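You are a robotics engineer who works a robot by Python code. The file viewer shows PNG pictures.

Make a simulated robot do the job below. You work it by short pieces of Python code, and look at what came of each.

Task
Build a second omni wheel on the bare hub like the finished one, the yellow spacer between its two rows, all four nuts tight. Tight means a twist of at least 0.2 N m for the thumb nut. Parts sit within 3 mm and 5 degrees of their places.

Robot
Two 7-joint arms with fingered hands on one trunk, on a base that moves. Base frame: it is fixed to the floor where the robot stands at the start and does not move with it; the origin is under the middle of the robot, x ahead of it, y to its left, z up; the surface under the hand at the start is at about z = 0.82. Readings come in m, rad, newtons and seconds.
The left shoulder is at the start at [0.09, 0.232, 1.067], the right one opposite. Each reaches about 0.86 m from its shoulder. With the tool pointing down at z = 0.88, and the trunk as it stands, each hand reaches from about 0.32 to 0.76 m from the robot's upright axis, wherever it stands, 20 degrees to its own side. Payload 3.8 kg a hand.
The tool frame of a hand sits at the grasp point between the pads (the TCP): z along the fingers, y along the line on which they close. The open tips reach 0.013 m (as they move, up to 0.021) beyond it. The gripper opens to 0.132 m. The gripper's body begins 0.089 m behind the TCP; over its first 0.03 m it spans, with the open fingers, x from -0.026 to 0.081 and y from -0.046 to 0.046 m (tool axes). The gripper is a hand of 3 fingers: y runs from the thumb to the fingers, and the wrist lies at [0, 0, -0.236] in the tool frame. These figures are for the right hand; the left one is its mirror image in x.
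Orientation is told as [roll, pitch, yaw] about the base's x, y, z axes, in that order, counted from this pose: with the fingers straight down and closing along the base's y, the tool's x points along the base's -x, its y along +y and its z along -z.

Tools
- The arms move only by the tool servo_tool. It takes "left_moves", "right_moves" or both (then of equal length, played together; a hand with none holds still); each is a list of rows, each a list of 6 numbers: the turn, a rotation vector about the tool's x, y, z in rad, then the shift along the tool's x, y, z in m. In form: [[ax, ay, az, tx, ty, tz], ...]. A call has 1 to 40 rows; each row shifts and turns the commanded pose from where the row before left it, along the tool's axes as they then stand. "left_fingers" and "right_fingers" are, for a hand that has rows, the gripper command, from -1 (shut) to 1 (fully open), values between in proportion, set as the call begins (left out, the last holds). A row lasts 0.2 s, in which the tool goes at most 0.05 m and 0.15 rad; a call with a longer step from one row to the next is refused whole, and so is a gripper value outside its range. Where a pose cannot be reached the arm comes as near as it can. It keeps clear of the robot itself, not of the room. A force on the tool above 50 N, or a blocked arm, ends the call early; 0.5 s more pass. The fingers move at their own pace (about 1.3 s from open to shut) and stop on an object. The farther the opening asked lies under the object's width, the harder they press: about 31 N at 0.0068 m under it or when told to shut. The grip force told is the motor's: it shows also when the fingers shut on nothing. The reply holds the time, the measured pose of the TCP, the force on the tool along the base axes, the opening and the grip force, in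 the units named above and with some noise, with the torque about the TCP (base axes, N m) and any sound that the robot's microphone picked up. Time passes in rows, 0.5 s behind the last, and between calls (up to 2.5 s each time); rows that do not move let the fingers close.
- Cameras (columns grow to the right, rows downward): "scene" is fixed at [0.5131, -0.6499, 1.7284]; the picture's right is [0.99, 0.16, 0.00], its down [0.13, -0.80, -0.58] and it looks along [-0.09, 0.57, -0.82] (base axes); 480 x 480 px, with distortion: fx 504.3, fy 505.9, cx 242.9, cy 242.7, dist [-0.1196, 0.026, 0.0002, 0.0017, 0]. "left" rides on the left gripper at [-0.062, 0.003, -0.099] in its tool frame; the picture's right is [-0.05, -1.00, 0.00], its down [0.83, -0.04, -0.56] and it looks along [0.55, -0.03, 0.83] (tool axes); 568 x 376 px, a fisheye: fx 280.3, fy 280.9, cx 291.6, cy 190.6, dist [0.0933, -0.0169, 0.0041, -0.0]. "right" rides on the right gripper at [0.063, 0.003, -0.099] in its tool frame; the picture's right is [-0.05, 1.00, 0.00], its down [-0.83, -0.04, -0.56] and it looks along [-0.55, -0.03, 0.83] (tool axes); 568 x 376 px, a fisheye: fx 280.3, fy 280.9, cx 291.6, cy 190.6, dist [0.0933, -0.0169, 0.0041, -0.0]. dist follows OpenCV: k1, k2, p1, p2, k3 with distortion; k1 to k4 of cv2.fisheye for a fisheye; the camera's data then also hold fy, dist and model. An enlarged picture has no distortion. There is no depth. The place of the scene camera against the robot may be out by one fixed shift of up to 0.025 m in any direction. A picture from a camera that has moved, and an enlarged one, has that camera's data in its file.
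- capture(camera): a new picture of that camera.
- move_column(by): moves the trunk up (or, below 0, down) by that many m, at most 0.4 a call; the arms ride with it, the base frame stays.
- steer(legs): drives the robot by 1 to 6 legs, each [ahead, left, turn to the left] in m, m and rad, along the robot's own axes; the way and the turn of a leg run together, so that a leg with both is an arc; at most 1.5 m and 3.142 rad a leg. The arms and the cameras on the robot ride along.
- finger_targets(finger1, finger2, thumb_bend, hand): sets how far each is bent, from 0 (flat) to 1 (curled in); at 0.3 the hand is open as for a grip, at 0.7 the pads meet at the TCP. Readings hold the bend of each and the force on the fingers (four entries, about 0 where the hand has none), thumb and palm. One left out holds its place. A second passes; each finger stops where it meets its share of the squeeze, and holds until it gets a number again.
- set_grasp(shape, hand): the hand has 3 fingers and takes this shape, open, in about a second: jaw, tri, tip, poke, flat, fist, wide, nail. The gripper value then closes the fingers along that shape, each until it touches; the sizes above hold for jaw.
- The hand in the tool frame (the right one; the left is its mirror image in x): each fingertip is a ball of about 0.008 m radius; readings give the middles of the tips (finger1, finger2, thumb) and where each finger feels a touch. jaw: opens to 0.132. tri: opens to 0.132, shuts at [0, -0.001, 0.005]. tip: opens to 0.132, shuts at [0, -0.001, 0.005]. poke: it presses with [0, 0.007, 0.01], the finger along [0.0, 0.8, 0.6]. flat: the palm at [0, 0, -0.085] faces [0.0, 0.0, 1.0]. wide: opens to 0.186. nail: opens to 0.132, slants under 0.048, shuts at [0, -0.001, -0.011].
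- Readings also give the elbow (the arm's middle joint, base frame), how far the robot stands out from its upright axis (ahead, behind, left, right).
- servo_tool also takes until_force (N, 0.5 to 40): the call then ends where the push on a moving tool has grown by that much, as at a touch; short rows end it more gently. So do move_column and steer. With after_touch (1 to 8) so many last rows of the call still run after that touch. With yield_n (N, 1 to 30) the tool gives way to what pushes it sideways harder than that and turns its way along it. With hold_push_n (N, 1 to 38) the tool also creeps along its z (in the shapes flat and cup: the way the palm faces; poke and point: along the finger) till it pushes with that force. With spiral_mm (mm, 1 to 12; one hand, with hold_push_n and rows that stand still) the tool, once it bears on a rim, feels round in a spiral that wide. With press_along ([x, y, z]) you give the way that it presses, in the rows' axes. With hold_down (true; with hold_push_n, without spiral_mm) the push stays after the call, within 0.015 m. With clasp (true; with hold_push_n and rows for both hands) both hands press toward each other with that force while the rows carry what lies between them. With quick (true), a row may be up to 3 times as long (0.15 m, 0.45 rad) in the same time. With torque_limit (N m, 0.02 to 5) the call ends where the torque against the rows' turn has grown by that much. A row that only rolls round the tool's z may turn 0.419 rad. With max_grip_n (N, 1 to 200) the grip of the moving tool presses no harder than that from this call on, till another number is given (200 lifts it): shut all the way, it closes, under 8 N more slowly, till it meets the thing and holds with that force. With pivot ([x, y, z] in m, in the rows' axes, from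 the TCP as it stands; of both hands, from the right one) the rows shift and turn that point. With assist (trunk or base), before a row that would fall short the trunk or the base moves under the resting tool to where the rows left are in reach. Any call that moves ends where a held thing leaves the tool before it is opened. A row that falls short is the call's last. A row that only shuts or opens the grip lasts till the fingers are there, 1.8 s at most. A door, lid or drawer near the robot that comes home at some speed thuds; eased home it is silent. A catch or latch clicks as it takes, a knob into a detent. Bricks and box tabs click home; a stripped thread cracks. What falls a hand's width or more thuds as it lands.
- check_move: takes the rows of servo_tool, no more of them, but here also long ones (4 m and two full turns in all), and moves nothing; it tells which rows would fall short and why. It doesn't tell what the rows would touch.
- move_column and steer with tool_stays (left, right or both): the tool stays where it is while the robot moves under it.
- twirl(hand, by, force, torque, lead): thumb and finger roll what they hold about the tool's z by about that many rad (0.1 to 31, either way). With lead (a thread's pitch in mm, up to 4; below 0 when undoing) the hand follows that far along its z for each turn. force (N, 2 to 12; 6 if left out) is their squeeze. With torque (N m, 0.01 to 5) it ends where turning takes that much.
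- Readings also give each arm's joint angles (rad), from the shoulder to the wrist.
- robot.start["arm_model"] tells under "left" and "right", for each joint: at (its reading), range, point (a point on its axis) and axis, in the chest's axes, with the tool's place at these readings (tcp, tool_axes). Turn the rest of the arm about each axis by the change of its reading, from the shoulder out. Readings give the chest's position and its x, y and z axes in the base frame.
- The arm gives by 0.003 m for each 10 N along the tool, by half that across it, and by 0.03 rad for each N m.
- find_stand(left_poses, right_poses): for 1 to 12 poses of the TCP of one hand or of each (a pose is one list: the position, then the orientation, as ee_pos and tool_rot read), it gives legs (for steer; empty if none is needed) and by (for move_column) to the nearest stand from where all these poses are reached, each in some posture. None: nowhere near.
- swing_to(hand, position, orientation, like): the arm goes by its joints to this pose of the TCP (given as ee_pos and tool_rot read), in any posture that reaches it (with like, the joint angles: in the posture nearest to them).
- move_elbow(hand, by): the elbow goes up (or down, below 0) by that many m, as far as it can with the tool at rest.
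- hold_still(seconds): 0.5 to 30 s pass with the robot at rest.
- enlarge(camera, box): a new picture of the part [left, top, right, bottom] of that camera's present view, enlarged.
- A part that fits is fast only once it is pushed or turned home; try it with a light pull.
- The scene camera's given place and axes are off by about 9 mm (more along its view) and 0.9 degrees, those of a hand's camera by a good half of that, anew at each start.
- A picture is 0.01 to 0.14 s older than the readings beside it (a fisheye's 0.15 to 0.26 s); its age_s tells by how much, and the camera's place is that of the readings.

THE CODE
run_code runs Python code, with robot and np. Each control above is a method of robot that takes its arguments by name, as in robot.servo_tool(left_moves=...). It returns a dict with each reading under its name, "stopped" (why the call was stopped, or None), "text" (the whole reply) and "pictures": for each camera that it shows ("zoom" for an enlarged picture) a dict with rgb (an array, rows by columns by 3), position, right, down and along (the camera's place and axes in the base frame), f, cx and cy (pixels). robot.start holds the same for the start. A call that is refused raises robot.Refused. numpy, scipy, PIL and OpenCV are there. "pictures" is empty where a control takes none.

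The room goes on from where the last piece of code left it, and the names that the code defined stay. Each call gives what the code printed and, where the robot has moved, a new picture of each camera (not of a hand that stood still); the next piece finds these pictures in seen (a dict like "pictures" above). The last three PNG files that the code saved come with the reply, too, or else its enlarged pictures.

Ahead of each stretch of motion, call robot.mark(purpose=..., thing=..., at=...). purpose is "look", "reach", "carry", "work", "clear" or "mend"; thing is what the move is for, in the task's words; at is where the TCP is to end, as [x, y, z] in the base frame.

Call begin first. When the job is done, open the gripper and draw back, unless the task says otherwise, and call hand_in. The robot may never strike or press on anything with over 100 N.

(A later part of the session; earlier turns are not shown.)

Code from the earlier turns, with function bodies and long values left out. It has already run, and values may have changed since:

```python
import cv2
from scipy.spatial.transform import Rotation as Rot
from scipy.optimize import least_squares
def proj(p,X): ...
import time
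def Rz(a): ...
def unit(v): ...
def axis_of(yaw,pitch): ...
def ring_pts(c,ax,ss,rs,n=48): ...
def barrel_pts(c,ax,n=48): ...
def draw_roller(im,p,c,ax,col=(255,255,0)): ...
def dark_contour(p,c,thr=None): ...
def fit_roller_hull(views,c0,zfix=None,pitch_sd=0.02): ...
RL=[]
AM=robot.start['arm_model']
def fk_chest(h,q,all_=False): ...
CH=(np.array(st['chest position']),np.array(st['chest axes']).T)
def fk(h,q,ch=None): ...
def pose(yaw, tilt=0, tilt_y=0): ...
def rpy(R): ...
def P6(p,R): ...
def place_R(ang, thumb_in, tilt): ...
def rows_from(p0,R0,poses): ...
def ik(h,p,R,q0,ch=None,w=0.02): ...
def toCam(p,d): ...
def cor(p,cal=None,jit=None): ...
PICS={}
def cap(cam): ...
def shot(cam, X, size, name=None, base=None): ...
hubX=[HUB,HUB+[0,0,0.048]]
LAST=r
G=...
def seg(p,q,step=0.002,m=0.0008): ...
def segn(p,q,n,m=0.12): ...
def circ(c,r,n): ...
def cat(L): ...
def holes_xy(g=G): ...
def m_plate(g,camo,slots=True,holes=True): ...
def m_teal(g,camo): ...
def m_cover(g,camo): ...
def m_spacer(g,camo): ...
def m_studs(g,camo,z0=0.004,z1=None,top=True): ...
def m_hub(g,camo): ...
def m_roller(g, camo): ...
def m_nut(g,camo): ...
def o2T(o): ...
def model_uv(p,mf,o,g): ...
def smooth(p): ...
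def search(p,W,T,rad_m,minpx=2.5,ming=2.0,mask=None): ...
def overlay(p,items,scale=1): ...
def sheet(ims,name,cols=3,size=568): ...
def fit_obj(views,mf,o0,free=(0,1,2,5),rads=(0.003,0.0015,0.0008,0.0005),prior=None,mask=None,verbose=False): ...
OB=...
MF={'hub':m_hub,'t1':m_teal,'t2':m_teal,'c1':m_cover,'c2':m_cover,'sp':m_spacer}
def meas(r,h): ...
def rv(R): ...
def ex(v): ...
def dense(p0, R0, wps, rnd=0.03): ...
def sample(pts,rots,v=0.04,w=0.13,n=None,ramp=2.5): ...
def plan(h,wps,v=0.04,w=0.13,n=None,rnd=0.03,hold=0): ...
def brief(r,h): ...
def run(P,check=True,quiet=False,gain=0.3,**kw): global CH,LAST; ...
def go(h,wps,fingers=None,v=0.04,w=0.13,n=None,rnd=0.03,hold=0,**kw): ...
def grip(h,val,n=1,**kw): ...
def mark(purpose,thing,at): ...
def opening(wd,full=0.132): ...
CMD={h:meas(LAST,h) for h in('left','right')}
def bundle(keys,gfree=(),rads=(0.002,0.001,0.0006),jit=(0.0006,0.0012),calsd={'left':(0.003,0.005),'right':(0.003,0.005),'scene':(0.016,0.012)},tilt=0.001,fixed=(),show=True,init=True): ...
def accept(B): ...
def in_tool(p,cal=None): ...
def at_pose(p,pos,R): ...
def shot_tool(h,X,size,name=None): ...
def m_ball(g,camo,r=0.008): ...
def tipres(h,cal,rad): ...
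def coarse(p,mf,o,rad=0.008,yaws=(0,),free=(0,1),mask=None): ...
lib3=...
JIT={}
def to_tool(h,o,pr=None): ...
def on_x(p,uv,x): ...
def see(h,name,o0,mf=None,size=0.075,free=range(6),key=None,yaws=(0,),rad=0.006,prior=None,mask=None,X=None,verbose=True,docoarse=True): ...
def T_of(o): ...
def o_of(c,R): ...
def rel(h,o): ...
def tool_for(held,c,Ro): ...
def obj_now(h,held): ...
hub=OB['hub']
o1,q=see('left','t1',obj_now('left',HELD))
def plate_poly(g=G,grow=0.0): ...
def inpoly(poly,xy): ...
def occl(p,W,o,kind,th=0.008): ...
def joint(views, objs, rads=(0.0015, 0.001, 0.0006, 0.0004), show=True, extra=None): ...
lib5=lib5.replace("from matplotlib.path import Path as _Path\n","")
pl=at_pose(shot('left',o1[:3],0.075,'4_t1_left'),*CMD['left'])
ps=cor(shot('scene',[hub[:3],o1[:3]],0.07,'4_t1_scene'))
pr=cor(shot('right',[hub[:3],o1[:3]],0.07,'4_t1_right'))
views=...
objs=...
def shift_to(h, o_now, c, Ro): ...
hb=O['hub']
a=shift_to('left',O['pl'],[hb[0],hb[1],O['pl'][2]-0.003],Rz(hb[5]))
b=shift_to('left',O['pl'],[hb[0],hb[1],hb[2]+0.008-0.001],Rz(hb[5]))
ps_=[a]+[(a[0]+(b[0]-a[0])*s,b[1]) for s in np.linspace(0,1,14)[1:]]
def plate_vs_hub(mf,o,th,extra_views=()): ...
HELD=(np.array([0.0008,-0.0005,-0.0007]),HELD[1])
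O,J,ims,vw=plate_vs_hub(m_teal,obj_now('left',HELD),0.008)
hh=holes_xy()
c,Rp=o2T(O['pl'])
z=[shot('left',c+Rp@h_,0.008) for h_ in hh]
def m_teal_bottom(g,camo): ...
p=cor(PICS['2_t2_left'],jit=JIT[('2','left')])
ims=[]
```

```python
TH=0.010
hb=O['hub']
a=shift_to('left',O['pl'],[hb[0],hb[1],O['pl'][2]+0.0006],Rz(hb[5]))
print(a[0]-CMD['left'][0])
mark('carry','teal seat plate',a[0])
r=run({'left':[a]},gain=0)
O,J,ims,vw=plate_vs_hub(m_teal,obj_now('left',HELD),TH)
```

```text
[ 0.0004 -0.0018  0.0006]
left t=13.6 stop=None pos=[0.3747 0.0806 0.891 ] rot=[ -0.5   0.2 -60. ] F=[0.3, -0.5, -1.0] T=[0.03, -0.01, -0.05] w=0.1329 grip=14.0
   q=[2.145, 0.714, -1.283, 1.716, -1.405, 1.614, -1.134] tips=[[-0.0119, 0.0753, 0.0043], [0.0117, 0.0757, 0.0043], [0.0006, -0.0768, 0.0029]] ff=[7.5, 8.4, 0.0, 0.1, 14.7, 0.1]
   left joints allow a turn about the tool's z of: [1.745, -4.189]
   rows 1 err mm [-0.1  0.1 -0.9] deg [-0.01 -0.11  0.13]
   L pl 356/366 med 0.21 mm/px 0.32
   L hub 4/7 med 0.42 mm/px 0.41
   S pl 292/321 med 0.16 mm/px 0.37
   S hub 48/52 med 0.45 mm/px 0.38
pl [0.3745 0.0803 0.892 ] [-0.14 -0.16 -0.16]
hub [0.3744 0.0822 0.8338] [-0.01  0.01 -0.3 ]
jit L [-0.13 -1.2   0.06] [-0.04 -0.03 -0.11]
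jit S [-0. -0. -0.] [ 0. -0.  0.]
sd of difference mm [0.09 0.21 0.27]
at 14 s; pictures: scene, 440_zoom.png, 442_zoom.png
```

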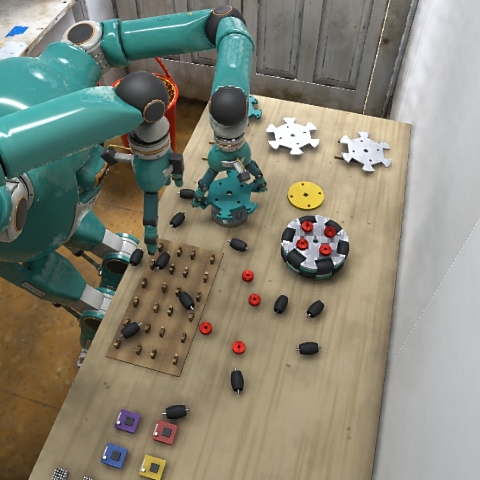

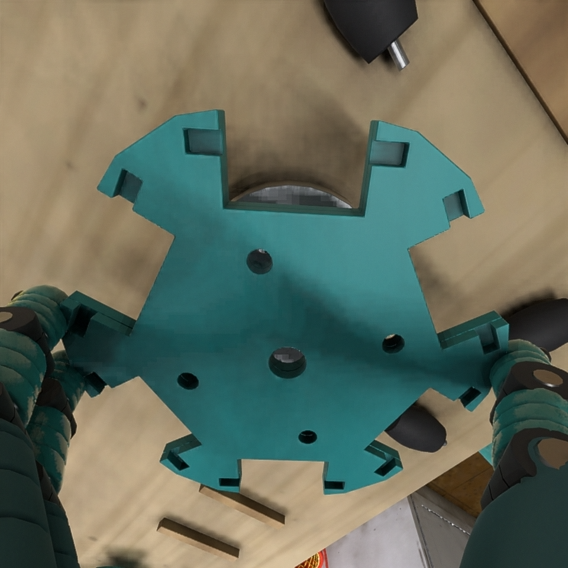

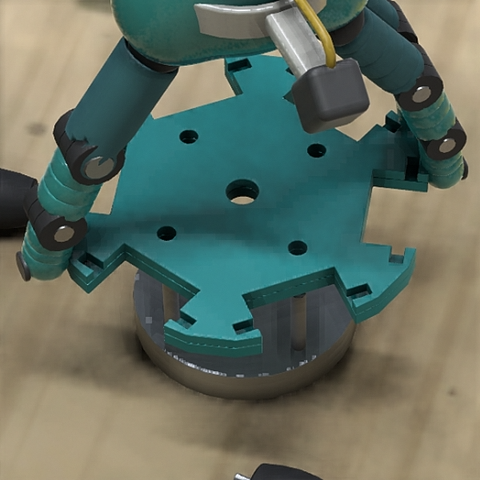

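```python
for q in([2.155,0.714,-1.286,1.714,-1.403,1.623,-1.133],[2.143,0.721,-1.281,1.721,-1.403,1.614,-1.136],[2.145,0.714,-1.283,1.716,-1.405,1.614,-1.134]): print(fk('left',q)[0])
c,Rp=o2T(O['pl'])
z1=at_pose(shot('left',c+Rp@hh[3],0.008),*CMD['left']); z2=at_pose(shot('left',hub[:3]+0.04*np.array([0.5,-0.87,0]),0.02),*CMD['left'])
ims2=[overlay(cor(z,J['L']),[(m_teal,O['pl']),(m_hub,O['hub'],(255,255,0))]) for z in(z1,z2)]
brt=lambda p:(255*(p['rgb']/255.)**0.5).astype(np.uint8)
sheet(ims2+[ims[1]]+[brt(z1),brt(z2)],'a.png',3)
```

```text
[0.3758 0.0816 0.8937]
[0.3748 0.0822 0.8909]
[0.3749 0.0801 0.8905]
at 14 s; pictures: a.png
```

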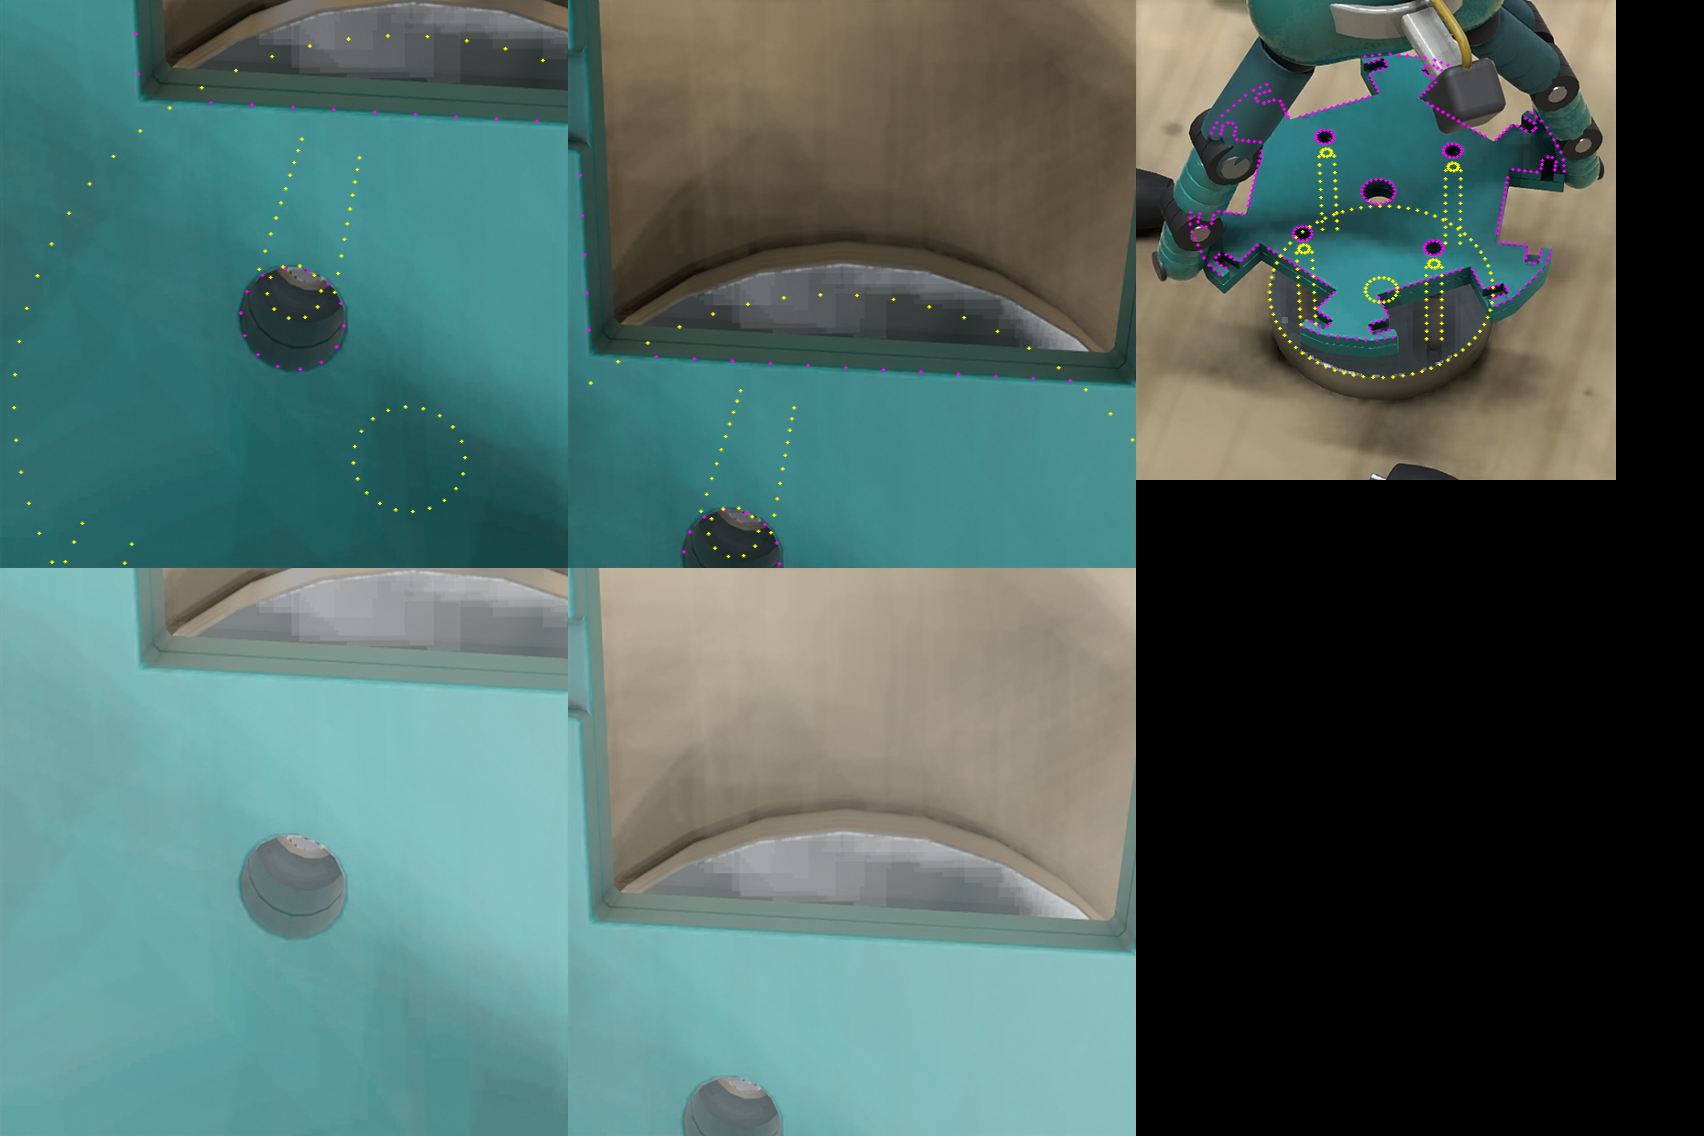

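```python
p,R=CMD['left']; tg=p+[0,0,-0.051]
mark('carry','teal seat plate',tg)
r=run({'left':[(p+(tg-p)*s,R) for s in np.linspace(0,1,12)[1:]]},until_force=6)
```

```text
left t=16.6 stop=stopped in row 11 (left hand): the force on the tool changed by as much as was asked; the commanded pose now lies on the row's line, as far along as the tool got pos=[0.3746 0.08   0.8436] rot=[ -0.6   0.2 -60.3] F=[0.3, 0.0, 1.3] T=[-0.03, 0.03, 0.06] w=0.1324 grip=13.2
   q=[2.07, 0.698, -1.325, 1.735, -1.482, 1.553, -1.131] tips=[[-0.0119, 0.0753, 0.0043], [0.0117, 0.0757, 0.0043], [0.0006, -0.0768, 0.0029]] ff=[7.4, 8.5, 0.1, 0.0, 14.6, 0.0]
   left joints allow a turn about the tool's z of: [1.745, -4.189] | stopped in row 11 (left hand): the force on the tool changed by as much as was asked; the commanded pose now lies on the row's line, as far along as the tool got
   rows 11 err mm [-0.2 -0.5  2.7] deg [-0.01  0.01 -0.16]
at 17 s; pictures: scene, left
```

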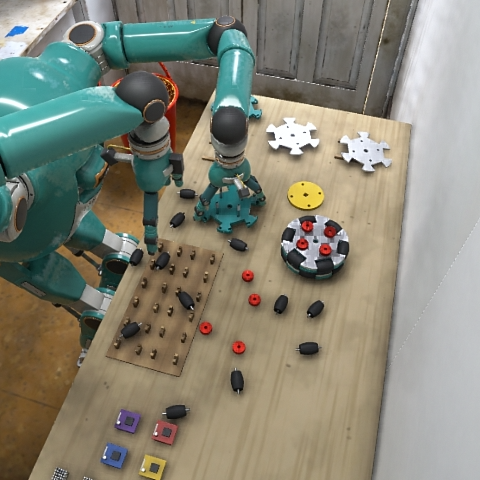

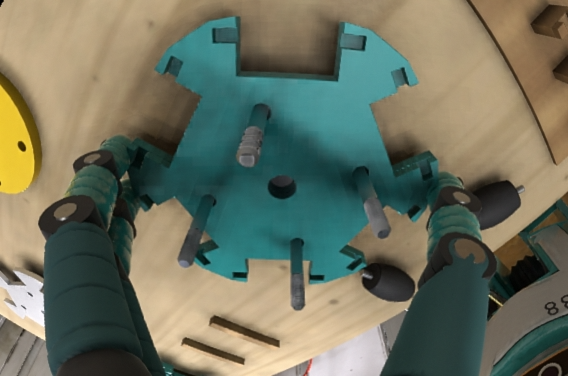

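```python
p,R=CMD['left']
park=np.array([0.47,0.42,0.99])
mark('clear','teal seat plate',park)
r=grip('left',opening(0.150,0.186),quiet=True)
r=go('left',[(p+[0,0,0.085],R),(park,pose(72.6))],v=0.04,rnd=0.04)
def m_studs1(g,camo): return m_studs(g,camo,z0=0.013)
P1=np.r_[hub[0],hub[1],hub[2]+TH,0,0,hub[5]]
shot('left',hubX,0.075,'5_p1_left'); shot('scene',hubX,0.075,'5_p1_scene')
for k in('5_p1_left','5_p1_scene'):
    p=cor(PICS[k]); o,_=fit_obj([p],m_teal,coarse(p,m_teal,P1),(0,1,5),verbose=True); o,_=fit_obj([p],m_studs1,o-[0,0,TH,0,0,0],(0,1,5),rads=(0.001,0.0006),verbose=True)
```

```text
left t=22.8 stop=None pos=[0.47   0.4199 0.9909] rot=[-0.2  0.2 72.6] F=[-0.9, -1.1, 0.6] T=[-0.01, 0.01, 0.0] w=0.1495 grip=0.0
   q=[2.222, 1.401, -1.37, 1.457, -1.299, 1.782, 0.278] tips=[[-0.0119, 0.0836, -0.0002], [0.0118, 0.0833, 0.0005], [0.0001, -0.0838, -0.0015]] ff=[0.0, 0.0, 0.0, 0.0, 0.0, 0.1]
   left joints allow a turn about the tool's z of: [3.316, -2.793]
   rows 23 err mm [ 0.  -0.1  0.9] deg [-0.23 -0.17 -0.01]
[0.379  0.0805 0.8438] [0.     0.     0.4054] [(348, 370, 0.3)]
[0.3794 0.0809 0.8338] [0.     0.     0.4476] [(113, 120, 0.28)]
[0.3738 0.0819 0.8438] [ 0.      0.     -0.3705] [(357, 370, 0.11)]
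[0.3743 0.0822 0.8338] [ 0.      0.     -0.3203] [(115, 120, 0.21)]
at 23 s; pictures: scene, left, 455_zoom.png, 457_zoom.png
```

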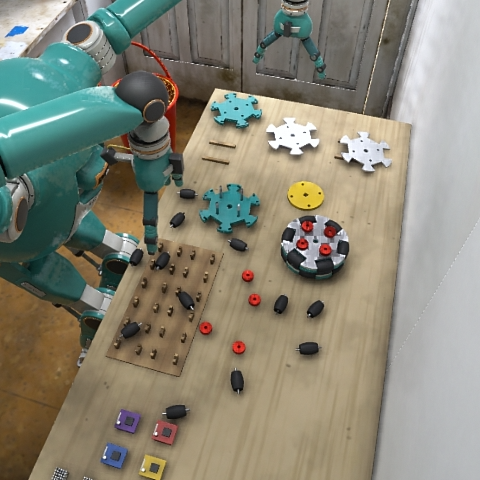

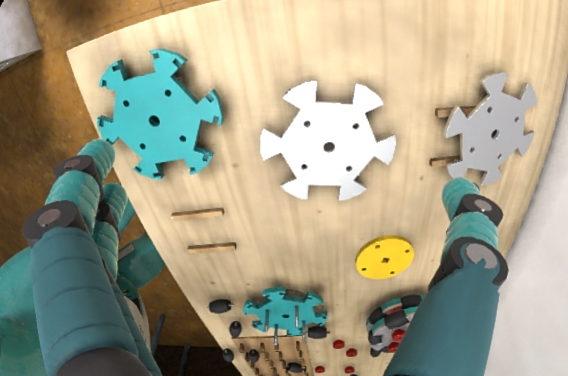

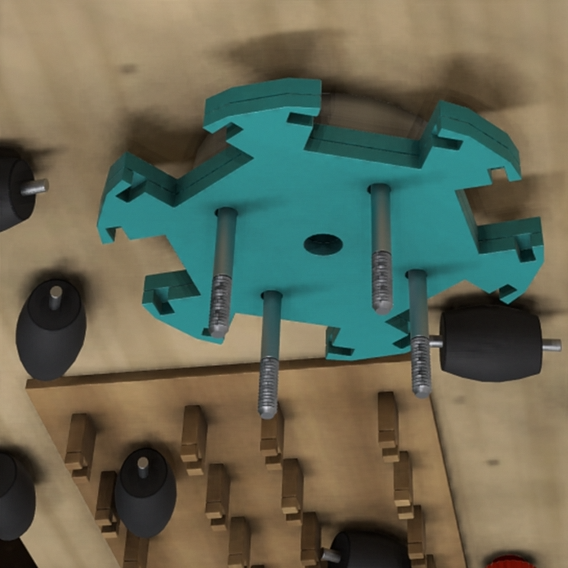

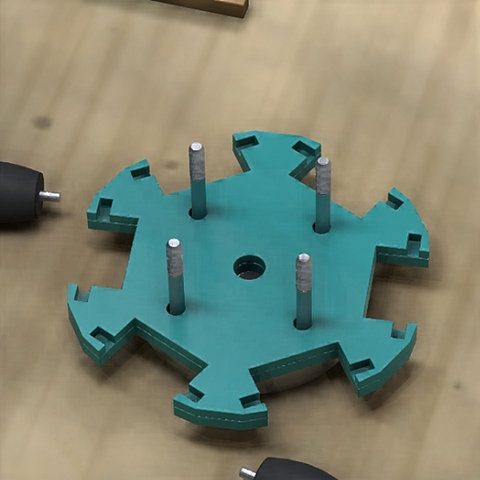

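```python
for n in('t2','c1','c2','sp'): shot('left',OB[n][:3],0.075 if n!='sp' else 0.05,'5_%s_left'%n); shot('scene',OB[n][:3],0.075 if n!='sp' else 0.05,'5_%s_scene'%n)
# the far cover: pose from its holes
pl_=cor(PICS['5_c2_left']); ps_=cor(PICS['2_c2_scene'])
best=None
for ry in(0,3,6,9):
    o=np.r_[0.687,0.327,0.831,0,0,0]; o[3:]=Rot.from_matrix(Rot.from_euler('y',np.radians(ry)).as_matrix()@Rz(np.radians(60))).as_euler('xyz')
    o,info=fit_obj([ps_],m_cover,coarse(ps_,m_cover,o,0.008,(-2,0,2)),(0,1,3,4,5),rads=(0.004,0.002,0.001,0.0006),verbose=True)
    if best is None or info[0][0]>best[0]: best=(info[0][0],o)
OB['c2']=best[1]
OB['p1']=np.r_[0.3738,0.0819,0.8438,0,0,np.radians(-0.37)]; MF['p1']=m_teal
lib3=lib3.replace("(tilt if not o.startswith('r') else 0.02)","(tilt if not (o.startswith('r') or o=='c2') else 0.3)").replace("if 'c1' in O and 'c2' in O: r.append([(O['c1'][2]-O['c2'][2])/0.0001])","if 'p1' in O and 'hub' in O: r.append([(O['p1'][2]-O['hub'][2]-0.010)/0.0002])")
exec(lib3)
keys=['0_hub_left','0_hub_right','1_hub_scene','0_t1_left','1_t1_scene','0_t2_left','5_t2_scene','2_t1_left','2_t2_left','2_hub_left','3_t1_left','4_sp_left',
      '5_p1_left','5_p1_scene','5_t2_left','5_c1_left','5_c1_scene','5_c2_left','5_c2_scene','5_sp_left','5_sp_scene']
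PICS['4_sp_left']['cam']='left'
t=time.time(); B=bundle(keys,jit=(0.0008,0.002)); print(time.time()-t)
```

```text
[0.6869 0.3269 0.831 ] [ 5.9879  1.8502 64.7879] [(273, 274, 0.1)]
[0.6869 0.3269 0.831 ] [ 5.9878  1.8506 64.7875] [(273, 274, 0.1)]
[0.6869 0.3269 0.831 ] [ 5.9862  1.8509 64.7872] [(273, 274, 0.1)]
[0.6869 0.3269 0.831 ] [ 5.9878  1.8511 64.7879] [(273, 274, 0.1)]
   0_hub_left 123 med px 0.28 mm/px 0.23
   0_hub_right 208 med px 0.21 mm/px 0.36
   1_hub_scene 210 med px 0.14 mm/px 0.38
   0_t1_left 370 med px 0.09 mm/px 0.34
   1_t1_scene 370 med px 0.09 mm/px 0.42
   0_t2_left 370 med px 0.13 mm/px 0.49
   5_t2_scene 370 med px 0.13 mm/px 0.46
   2_t1_left 370 med px 0.13 mm/px 0.30
   2_t2_left 268 med px 0.13 mm/px 0.29
   2_hub_left 207 med px 0.26 mm/px 0.29
   3_t1_left 370 med px 0.20 mm/px 0.32
   4_sp_left 128 med px 0.33 mm/px 0.24
   5_p1_left 359 med px 0.19 mm/px 0.31
   5_p1_scene 360 med px 0.10 mm/px 0.38
   5_t2_left 367 med px 0.14 mm/px 0.30
   5_c1_left 274 med px 0.26 mm/px 0.27
   5_c1_scene 274 med px 0.09 mm/px 0.44
   5_c2_left 271 med px 0.24 mm/px 0.31
   5_c2_scene 274 med px 0.13 mm/px 0.44
   5_sp_left 128 med px 0.28 mm/px 0.27
   5_sp_scene 128 med px 0.27 mm/px 0.40
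left [ 4.67 -1.05 -3.14] [-0.253 -0.025 -0.026] sd [0.39 0.3  0.46] [0.06 0.08 0.09]
right [-3.09  0.07  4.21] [-0.172 -0.114 -0.149] sd [0.48 0.4  0.56] [0.13 0.13 0.12]
scene [-7.9   3.53  8.31] [0.838 0.951 0.831] sd [1.53 0.75 0.66] [0.03 0.06 0.08]
c1 [0.496  0.3539 0.8331] [ 0.0061 -0.0219 72.7915]
c2 [0.686  0.3264 0.8325] [ 5.8742  1.9358 64.9411]
hub [0.3741 0.0824 0.8338] [ 0.0047  0.0128 -0.1623]
p1 [0.3736 0.0817 0.8441] [-0.0135 -0.0123 -0.2096]
sp [0.5435 0.1569 0.8281] [-0.0024 -0.0103 61.311 ]
t1 [0.3171 0.2711 0.838 ] [-0.0136 -0.0386 84.0436]
t2 [0.3356 0.4323 0.838 ] [ 0.0184 -0.0166 82.8977]
('0', 'left') [-1.48  0.03 -0.11] [-0.039  0.065 -0.28 ]
('0', 'right') [ 0.14 -0.1   0.84] [-0.024 -0.004  0.007]
('2', 'left') [ 0.77  1.87 -0.04] [ 0.15   0.264 -0.038]
('3', 'left') [-0.23 -1.32  0.19] [-0.116  0.096 -0.185]
('4', 'left') [ 0.14  1.15 -1.37] [-0.049 -0.001 -0.084]
('5', 'left') [0.35 0.02 1.56] [-0.06  -0.464  0.497]
{}
87.93283867835999
at 23 s; pictures: 470_zoom.png, 472_zoom.png, 474_zoom.png
```

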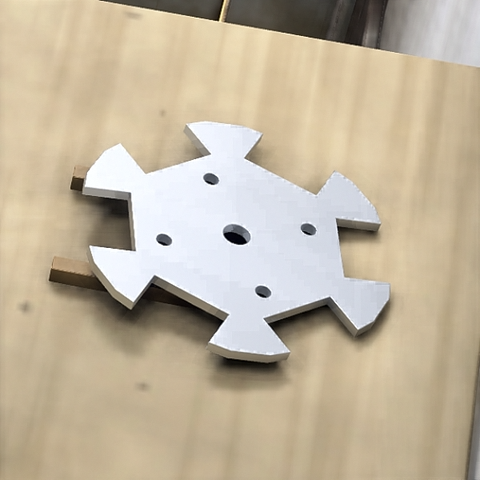

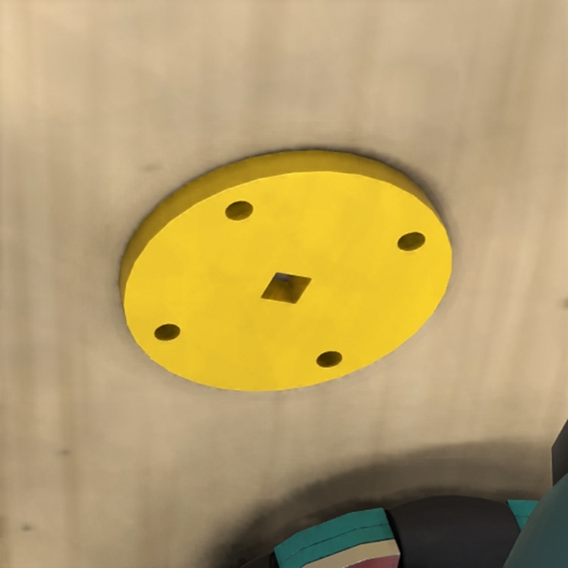

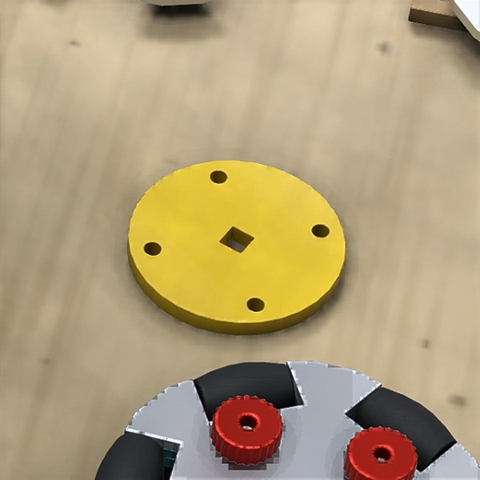

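```python
accept(B); ZT=0.820; hub=OB['hub']
RO={}; ims=[]
for i,x in enumerate(RL):
    z=ZT+0.012+(0.003 if i in(3,4,5) else 0)
    o=np.r_[x[0]+0.003,x[1]-0.002,z,0,0,x[3]]
    p=cor(shot('scene',o[:3],0.03,'6_r%d_scene'%i))
    print(i,end=' '); o,info=fit_obj([p],m_roller,coarse(p,m_roller,o,0.006,(-4,0,4)),(0,1,5),verbose=True); RO[i]=o
    u,v=proj(p,o[:3])[0].astype(int); ims.append(np.pad(overlay(p,[(m_roller,o)]),((100,100),(100,100),(0,0)))[v:v+200,u:u+200])
sheet(ims,'a.png',6,200)
# slot depth: parting line on the side walls
p=cor(PICS['5_p1_left'],jit=JIT[('5','left')]); sheet([overlay(p,[(m_teal_bottom,OB['p1']-[0,0,d,0,0,0])]) for d in(0.0045,0.0055)],'b.png',2)
def yaw_steps(p0,y0,p1,y1,R1=None):
    n=int(abs(y1-y0)//100)+1
    return [(np.array(p0)+(np.array(p1)-p0)*k/n,pose(y0+(y1-y0)*k/n)) for k in range(1,n)]+[(np.array(p1),pose(y1) if R1 is None else R1)]
CMD['right']=meas(LAST,'right')
for i,yp,ang,y in[(0,1,120,30),(1,64,180,90),(6,163,240,150),(9,194,300,210),(8,234,0,270),(7,253,60,330),(7,73,60,-30)]:
    R=place_R(ang,True,28); c=OB['p1'][:3]+Rz(np.radians(ang))[:,0]*0.060-[0,0,0.003]; tp=c-R@[0,0,0.012]
    a=RO[i][:3]+[0,0,0.1]
    w=yaw_steps(CMD['right'][0],0,a,yp)+[(RO[i][:3]+[0,0,0.012],pose(yp)),(a,pose(yp))]+yaw_steps(a,yp,tp+[0,0,0.08],y,R)+[(tp,R)]
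    print(i,ang,robot.check_move(right_moves=rows_from(*CMD['right'],w))['text'].split('\n')[0])
```

```text
0 [0.2677 0.1154 0.832 ] [0.    0.    1.696] [(81, 88, 0.4)]
1 [0.2618 0.0351 0.832 ] [ 0.      0.     64.4564] [(83, 88, 0.3)]
2 [ 0.1962 -0.0772  0.832 ] [ 0.      0.     80.1808] [(83, 88, 0.35)]
3 [ 0.2555 -0.0801  0.835 ] [ 0.      0.     73.0816] [(78, 88, 0.31)]
4 [ 0.2304 -0.2479  0.835 ] [ 0.      0.     45.5015] [(70, 88, 0.22)]
5 [ 0.3252 -0.167   0.835 ] [  0.       0.     133.8837] [(73, 88, 0.32)]
6 [ 0.4079 -0.0145  0.832 ] [  0.       0.     -21.6419] [(47, 88, 0.83)]
7 [ 0.5143 -0.1457  0.832 ] [ 0.     0.    73.318] [(76, 88, 0.45)]
8 [ 0.5839 -0.147   0.832 ] [ 0.      0.     54.2627] [(79, 88, 0.37)]
9 [ 0.5762 -0.2338  0.832 ] [ 0.     0.    14.564] [(78, 88, 0.3)]
10 [ 0.4509 -0.3169  0.832 ] [  0.       0.     -75.2229] [(81, 88, 0.46)]
11 [ 0.3522 -0.3899  0.832 ] [ 0.      0.     19.1448] [(71, 88, 0.28)]
0 120 right hand would fall short: row 1, 2, 3, 4, 5 (row 1: joint 2 at its end (1 is at the shoulder); short by 0.162 m and 0.017 rad; another posture of the arm reaches the last pose; with assist the robot looks for a place from which the rows are in reach)
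1 180 right hand would fall short: row 1, 2, 3, 4, 5 (row 1: joint 2 at its end (1 is at the shoulder); short by 0.075 m and 0.419 rad; another posture of the arm reaches the last pose; with assist the robot looks for a place from which the rows are in reach)
6 240 right hand would fall short: row 2, 3, 4, 5 (row 2: joint 2 at its end (1 is at the shoulder); short by 0.085 m and 1.187 rad; another posture of the arm reaches the last pose; with assist the robot looks for a place from which the rows are in reach)
9 300 right hand would fall short: row 2, 3, 4, 5, 6 (row 2: joint 2 at its end (1 is at the shoulder); short by 0.106 m and 1.082 rad; another posture of the arm reaches the last pose; with assist the robot looks for a place from which the rows are in reach)
8 0 right hand would fall short: row 2, 3, 4, 5, 6, 7 (row 2: joint 2 at its end (1 is at the shoulder); short by 0.048 m and 0.611 rad; another posture of the arm reaches the last pose; with assist the robot looks for a place from which the rows are in reach)
7 60 right hand would fall short: row 3, 4, 5, 6, 7 (row 3: joint 2 at its end (1 is at the shoulder); short by 0.074 m and 1.274 rad; another posture of the arm reaches the last pose; with assist the robot looks for a place from which the rows are in reach)
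7 60 right hand would fall short: row 1, 2, 3, 4, 5, 6 (row 1: joint 2 at its end (1 is at the shoulder); short by 0.074 m and 0.367 rad; another posture of the arm reaches the last pose; with assist the robot looks for a place from which the rows are in reach)
at 23 s; pictures: scene, a.png, b.png
```

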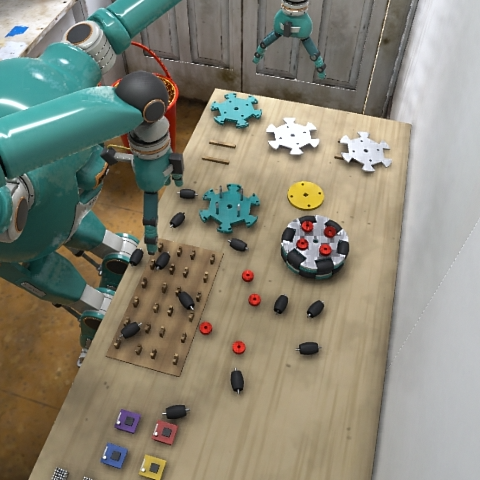

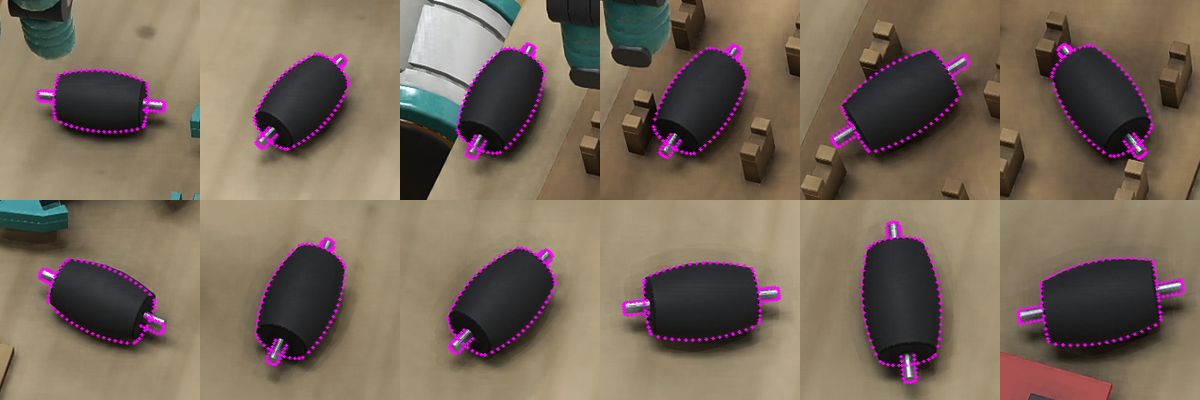

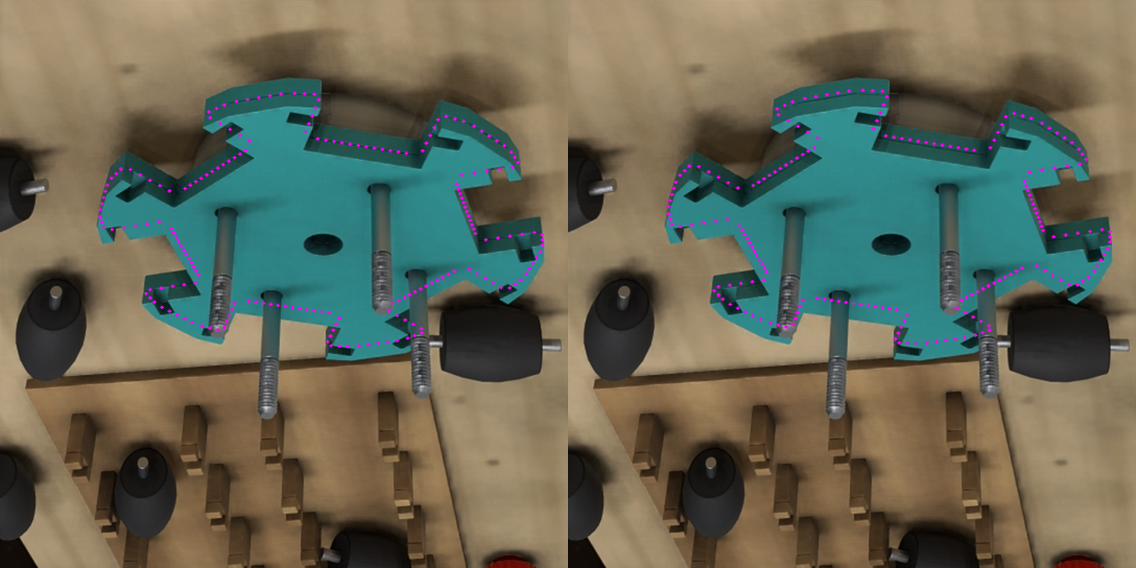

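```python
RO[6][:2]=[0.4082,-0.0132]; RO[6][5]=np.radians(-17.3)
rng=np.random.default_rng(0)
def elbow(h,q): c,Rc=CH; return c+Rc@fk_chest(h,q,True)[2][3]
def margin(h,q): rg=np.array(AM[h]['range']); return np.minimum(q-rg[:,0],rg[:,1]-q)
sols=[]
rg=np.array(AM['right']['range'])
for k in range(80):
    q,e=ik('right',[0.2677,0.1154,0.97],pose(1.7),rng.uniform(rg[:,0],rg[:,1]))
    if e<3e-4: sols.append(q)
sols.sort(key=lambda q:(np.sign(q[5]),q[0]))
for q in sols: print(np.round(q,2),np.round(elbow('right',q),2),round(margin('right',q).min(),2))
```

```text
code11:22: RuntimeWarning: divide by zero encountered in scalar divide
  dq*=min(1,0.3/np.abs(dq).max()); q=np.clip(q+dq,rg[:,0]+0.02,rg[:,1]-0.02)
[ 2.07  0.56 -0.85  1.95  1.79 -1.98  0.3 ] [ 0.33 -0.15  1.08] 0.02
[ 2.07  0.56 -0.85  1.95  1.79 -1.98  0.3 ] [ 0.33 -0.15  1.08] 0.03
[ 2.11  0.6  -0.91  1.95  1.82 -1.92  0.28] [ 0.32 -0.16  1.1 ] 0.09
[ 2.22  0.67 -1.05  1.96  1.89 -1.78  0.24] [ 0.32 -0.17  1.13] 0.23
[ 2.73  0.79 -1.65  1.96  2.2  -1.3  -0.  ] [ 0.25 -0.18  1.27] 0.24
[ 2.79  0.78 -1.73  1.96  2.25 -1.25 -0.05] [ 0.24 -0.17  1.28] 0.17
[ 2.86  0.76 -1.81  1.96  2.3  -1.2  -0.1 ] [ 0.23 -0.17  1.3 ] 0.1
[ 2.94  0.74 -1.91  1.96  2.37 -1.14 -0.16] [ 0.21 -0.16  1.31] 0.03
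[ 2.06  0.56 -0.84  1.95 -1.35  1.99 -2.84] [ 0.33 -0.15  1.08] 0.02
[ 2.06  0.56 -0.84  1.95 -1.35  1.99 -2.84] [ 0.33 -0.15  1.08] 0.02
[ 2.1   0.59 -0.89  1.95 -1.33  1.93 -2.86] [ 0.33 -0.16  1.09] 0.07
[ 2.18  0.64 -0.99  1.96 -1.28  1.84 -2.88] [ 0.32 -0.17  1.12] 0.12
[ 2.18  0.65 -1.    1.96 -1.27  1.83 -2.89] [ 0.32 -0.17  1.12] 0.11
[ 2.28  0.7  -1.12  1.96 -1.21  1.72 -2.93] [ 0.31 -0.18  1.15] 0.08
[ 2.3   0.71 -1.14  1.96 -1.2   1.69 -2.94] [ 0.31 -0.18  1.16] 0.07
[ 2.41  0.75 -1.28  1.96 -1.14  1.58 -2.98] [ 0.3  -0.18  1.19] 0.02
[ 2.94  0.74 -1.91  1.96 -0.77  1.14  2.98] [ 0.21 -0.16  1.31] 0.02
[ 2.94  0.74 -1.91  1.96 -0.77  1.13  2.98] [ 0.21 -0.16  1.31] 0.02
[ 2.94  0.74 -1.91  1.96 -0.77  1.13  2.98] [ 0.21 -0.16  1.31] 0.02
[ 2.95  0.74 -1.92  1.96 -0.76  1.13  2.98] [ 0.21 -0.16  1.31] 0.02
[ 2.95  0.74 -1.92  1.96 -0.76  1.13  2.98] [ 0.21 -0.16  1.31] 0.02
[ 2.95  0.74 -1.92  1.96 -0.76  1.13  2.98] [ 0.21 -0.16  1.31] 0.02
[ 2.95  0.74 -1.92  1.96 -0.76  1.13  2.98] [ 0.21 -0.16  1.31] 0.02
[ 2.95  0.74 -1.92  1.96 -0.76  1.13  2.98] [ 0.21 -0.16  1.31] 0.02
at 23 s; pictures: none, as the robot has not moved
```

```python
def best_ik(h,p,R,seed):
    out=[]
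    for dq in np.linspace(-0.7,0.7,8):
        q0=np.array(seed,float); q0[0]+=dq*0.7; q0[2]-=dq
        # free wrist roll, wrapped afterwards
        old=AM[h]['range'][6]; AM[h]['range'][6]=[-10,10]
        q,e=ik(h,p,R,q0); AM[h]['range'][6]=old
        if e<3e-4 and np.sign(q[5])==np.sign(seed[5]):
            q[6]=(q[6]+np.pi)%(2*np.pi)-np.pi; out.append((margin(h,q)[:6].min()-0.3*abs(elbow(h,q)[2]-1.16),q))
    return max(out,key=lambda t:t[0])[1] if out else None
def show(nm,p,R):
    q=best_ik('right',p,R,[2.2,0.67,-1.05,1.6,-1.3,1.7,0])
    if q is None: print(nm,'none'); return
    print('%-14s'%nm,np.round(q,2),'A q7 %.2f'%((q[6]+2*np.pi)%(2*np.pi)-np.pi),'elbow',np.round(elbow('right',q),2),'m %.2f'%margin('right',q)[:6].min())
for ang in range(0,360,30):
    row2=ang%60; R=place_R(ang,True,28 if not row2 else 22); c=OB['p1'][:3]+Rz(np.radians(ang))[:,0]*0.060+[0,0,-0.003+(0.023 if row2 else 0)]
    show('pocket %d'%ang,c-R@[0,0,0.012],R)
for i in range(12): show('r%d yaw %d'%(i,np.degrees(RO[i][5])%180),RO[i][:3]+[0,0,0.012],pose(np.degrees(RO[i][5])%180))
```

```text
pocket 0       [ 2.13  0.48 -1.49  0.85 -1.04  1.83 -2.29] A q7 0.86 elbow [ 0.33 -0.12  1.08] m 0.18
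pocket 30      [ 2.23  0.37 -1.5   0.89 -1.16  1.87 -2.66] A q7 0.49 elbow [ 0.32 -0.07  1.1 ] m 0.14
pocket 60      [ 2.46  0.12 -2.08  0.82 -0.77  1.73  3.06] A q7 -0.08 elbow [0.28 0.01 1.14] m 0.28
pocket 90      [ 2.59  0.29 -1.91  1.31 -0.99  1.53  2.89] A q7 -0.25 elbow [ 0.28 -0.03  1.2 ] m 0.38
pocket 120     [ 2.46  0.32 -1.69  1.63 -1.39  1.64  2.78] A q7 -0.36 elbow [ 0.3  -0.05  1.16] m 0.37
pocket 150     [ 2.47  0.57 -1.6   2.01 -1.52  1.51  2.46] A q7 -0.68 elbow [ 0.3  -0.12  1.19] m 0.49
pocket 180     [ 2.32  0.72 -1.57  2.35 -1.88  1.51  2.17] A q7 -0.97 elbow [ 0.31 -0.18  1.15] m 0.16
pocket 210     [ 2.22  1.06 -1.44  2.4  -1.76  1.29  1.37] A q7 -1.78 elbow [ 0.28 -0.29  1.14] m 0.11
pocket 240     [ 2.28  1.31 -1.74  2.37 -1.73  0.8   0.58] A q7 -2.56 elbow [ 0.23 -0.35  1.16] m 0.15
pocket 270     [ 2.21  1.25 -1.59  2.03 -1.2   1.02 -0.41] A q7 2.74 elbow [ 0.25 -0.34  1.15] m 0.48
pocket 300     [ 2.06  1.09 -1.5   1.66 -0.96  1.21 -1.21] A q7 1.93 elbow [ 0.28 -0.3   1.1 ] m 0.79
pocket 330     [ 2.15  0.82 -1.48  1.33 -0.99  1.54 -1.67] A q7 1.47 elbow [ 0.31 -0.22  1.11] m 0.47
r0 yaw 1       [ 2.3   0.7  -1.53  2.07 -1.38  1.33 -2.91] A q7 0.23 elbow [ 0.31 -0.17  1.15] m 0.44
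r1 yaw 64      [ 2.32  0.96 -1.6   2.28 -1.38  1.27  2.22] A q7 -0.93 elbow [ 0.29 -0.25  1.16] m 0.23
r2 yaw 80 none
r3 yaw 73      [ 2.21  1.39 -1.57  2.48 -1.41  1.33  1.82] A q7 -1.32 elbow [ 0.21 -0.37  1.15] m 0.04
r4 yaw 45      [ 0.33  1.54  0.41  2.43 -1.44  1.76  1.73] A q7 -1.42 elbow [ 0.04 -0.47  1.02] m 0.08
r5 yaw 133     [ 2.4   1.58 -1.9   2.24 -1.37  1.27  0.3 ] A q7 -2.85 elbow [ 0.16 -0.4   1.16] m 0.27
r6 yaw 162     [ 2.32  1.03 -1.74  1.83 -1.29  1.27 -0.05] A q7 3.09 elbow [ 0.28 -0.27  1.16] m 0.65
r7 yaw 73      [ 2.21  1.13 -1.74  1.41 -1.26  1.36  0.97] A q7 -2.17 elbow [ 0.27 -0.31  1.14] m 0.65
r8 yaw 54      [ 2.24  0.89 -1.9   0.93 -1.07  1.36  1.03] A q7 -2.11 elbow [ 0.3  -0.24  1.13] m 0.64
r9 yaw 14      [ 2.17  1.05 -1.82  0.94 -1.15  1.4   1.6 ] A q7 -1.55 elbow [ 0.28 -0.29  1.12] m 0.61
r10 yaw 104    [ 2.15  1.56 -1.75  1.57 -1.3   1.36  0.15] A q7 -2.99 elbow [ 0.17 -0.41  1.13] m 0.65
r11 yaw 19     [ 2.04  1.92 -1.68  1.82 -1.35  1.36  1.54] A q7 -1.60 elbow [ 0.06 -0.45  1.13] m 0.64
at 23 s; pictures: none, as the robot has not moved
```

```python
hv=np.r_[RO[0][:2],0.97]; Rh=pose(181.7)
q1,e=ik('right',hv,Rh,[2.3,0.7,-1.2,2.0,-1.2,1.65,0.2]); print(q1,e,elbow('right',q1))
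q0=np.array(LAST['right_joint angles'])
for s in np.linspace(0,1,7): q=q0+(q1-q0)*s; p,R=fk('right',q); print(p,R[:,2],elbow('right',q))
```

```text
[ 2.3292  0.7243 -1.1747  1.9604 -1.1868  1.6663  0.1953] 1.077493697097001e-05 [ 0.3068 -0.1785  1.167 ]
[ 0.2935 -0.1226  1.0551] [ 0.0012  0.0018 -1.0001] [ 0.0705 -0.3226  1.295 ]
[ 0.3049 -0.1909  1.0684] [ 0.1084  0.2067 -0.9724] [ 0.0359 -0.4008  1.2332]
[ 0.3202 -0.2016  1.0429] [ 0.1103  0.4066 -0.907 ] [ 0.0562 -0.4441  1.1505]
[ 0.3392 -0.1468  1.0128] [ 0.009   0.5282 -0.8492] [ 0.1258 -0.4398  1.085 ]
[ 0.3393 -0.0496  0.9973] [-0.1284  0.5003 -0.8564] [ 0.2156 -0.3862  1.0654]
[0.3088 0.0494 0.988 ] [-0.1703  0.304  -0.9374] [ 0.2866 -0.293   1.0984]
[0.2677 0.1154 0.97  ] [-0.      0.     -1.0001] [ 0.3068 -0.1785  1.167 ]
at 23 s; pictures: none, as the robot has not moved
```

```python
hv=np.r_[RO[0][:2],0.955]
mark('reach','roller',hv)
r=robot.swing_to(hand='right',position=[float(v) for v in hv],orientation=[0,0,float(np.radians(181.7-360))],like=[2.3,0.72,-1.2,1.98,-1.22,1.62,0.2]); LAST=r; brief(r,'right')
CMD['right']=(hv,Rh); CH=(np.array(r['chest position']),np.array(r['chest axes']).T)
o,q=see('right',None,RO[0],m_roller,0.03,(0,1,5),key='7_r0_right',yaws=(-3,0,3))
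o6,q=see('right',None,o,m_roller,0.03,(0,1,2,4,5),docoarse=False)
op,q2=see('right','p1',OB['p1'],key='7_p1_right')
sheet([overlay(q,[(m_roller,o6)]),overlay(q2,[(m_teal,op)]),cap('right')['rgb']],'a.png')
```

```text
Traceback (most recent call last):
  File "code37", line 4, in <module>
    r=robot.swing_to(hand='right',position=[float(v) for v in hv],orientation=[0,0,float(np.radians(181.7-360))],like=[2.3,0.72,-1.2,1.98,-1.22,1.62,0.2]); LAST=r; brief(r,'right')
Refused: it found no way there; nothing moved
at 23 s; pictures: scene
```

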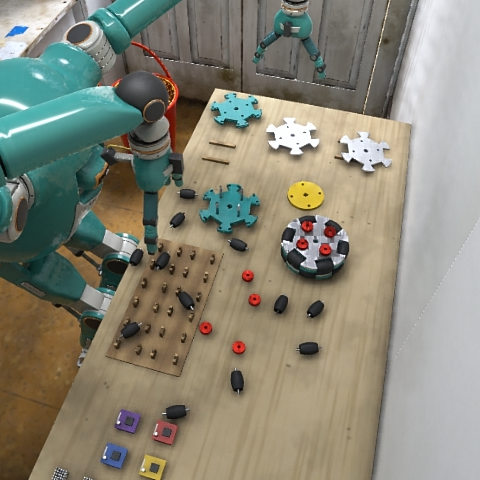

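```python
done=False
for hv,yw in[([0.2677,0.1154,0.99],181.7),([0.30,0.06,1.0],170),([0.33,0.0,1.0],150),([0.35,-0.08,1.02],120)]:
    q1,e=ik('right',hv,pose(yw),[2.3,0.9,-1.2,2.0,-1.2,1.65,0.2])
    mark('reach','roller',hv)
    try:
        r=robot.swing_to(hand='right',position=hv,orientation=[0,0,float((np.radians(yw)+np.pi)%(2*np.pi)-np.pi)],like=[float(v) for v in q1]); done=True; break
    except robot.Refused as ex_: print(hv,q1,ex_)
if done:
    LAST=r; brief(r,'right'); CMD['right']=(np.array(hv),pose(yw)); CH=(np.array(r['chest position']),np.array(r['chest axes']).T)
```

```text
[0.2677, 0.1154, 0.99] [ 2.378   0.7348 -1.1745  1.9295 -1.1396  1.6781  0.1747] it found no way there; nothing moved
[0.3, 0.06, 1.0] [ 2.3527  0.909  -1.1804  1.9474 -1.1217  1.7119  0.2263] it found no way there; nothing moved
right t=27.2 stop=None pos=[ 0.33   -0.0003  0.9995] rot=[  0.1   0.2 150.2] F=[-0.9, 0.1, -0.2] T=[0.01, 0.02, -0.01] w=0.1317 grip=0.1
   q=[2.279, 1.072, -1.173, 1.965, -1.148, 1.744, 0.415] tips=[[0.0114, 0.0738, 0.0047], [-0.0118, 0.0738, 0.0052], [-0.0004, -0.0748, 0.0042]] ff=[0.1, 0.1, 0.0, 0.1, 0.0, 0.1]
at 27 s; pictures: scene, right
```

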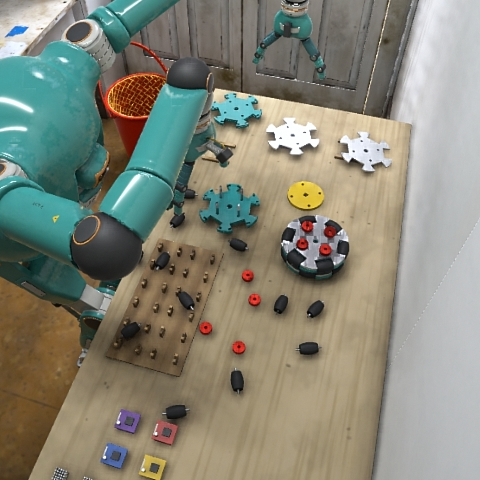

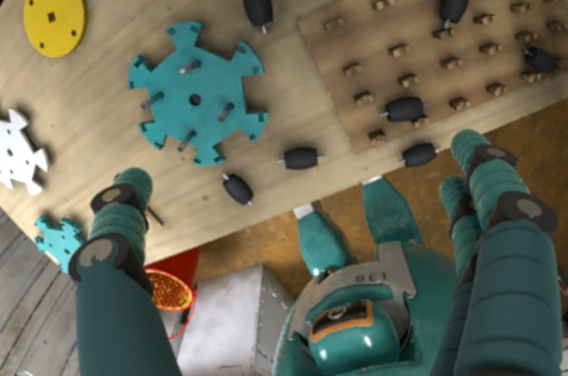

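```python
shot('right',OB['p1'][:3],0.075,'7_p1_right'); shot('right',OB['sp'][:3],0.05,'7_sp_right'); shot('right',[0.27,-0.09,0.83],0.08,'7_rackA_right'); shot('right',[0.27,-0.22,0.83],0.08,'7_rackB_right')
for i in(0,1,2,3,6): shot('right',RO[i][:3],0.03,'7_r%d_right'%i)
def chk(h,w): return robot.check_move(**{h+'_moves':rows_from(*CMD[h],w)})['text'].split('\n')[0]
for i,yp,ang,y in[(0,181.7,240,150),(1,64,180,90),(9,14,120,30),(8,54,60,-30),(6,163,300,210),(7,253,0,270)]:
    R=place_R(ang,True,28); c=OB['p1'][:3]+Rz(np.radians(ang))[:,0]*0.060-[0,0,0.003]; tp=c-R@[0,0,0.012]
    a=RO[i][:3]+[0,0,0.1]
    w=yaw_steps(CMD['right'][0],150,a,yp)+[(RO[i][:3]+[0,0,0.012],pose(yp)),(a,pose(yp))]+yaw_steps(a,yp,tp+[0,0,0.08],y,R)+[(tp,R)]
    print(i,ang,len(w),chk('right',w))
```

```text
0 240 5 every row is in reach
1 180 5 every row is in reach
9 120 6 every row is in reach
8 60 5 every row is in reach
6 300 5 every row is in reach
7 0 6 every row is in reach
at 27 s; pictures: scene, 526_zoom.png, 528_zoom.png, 530_zoom.png
```

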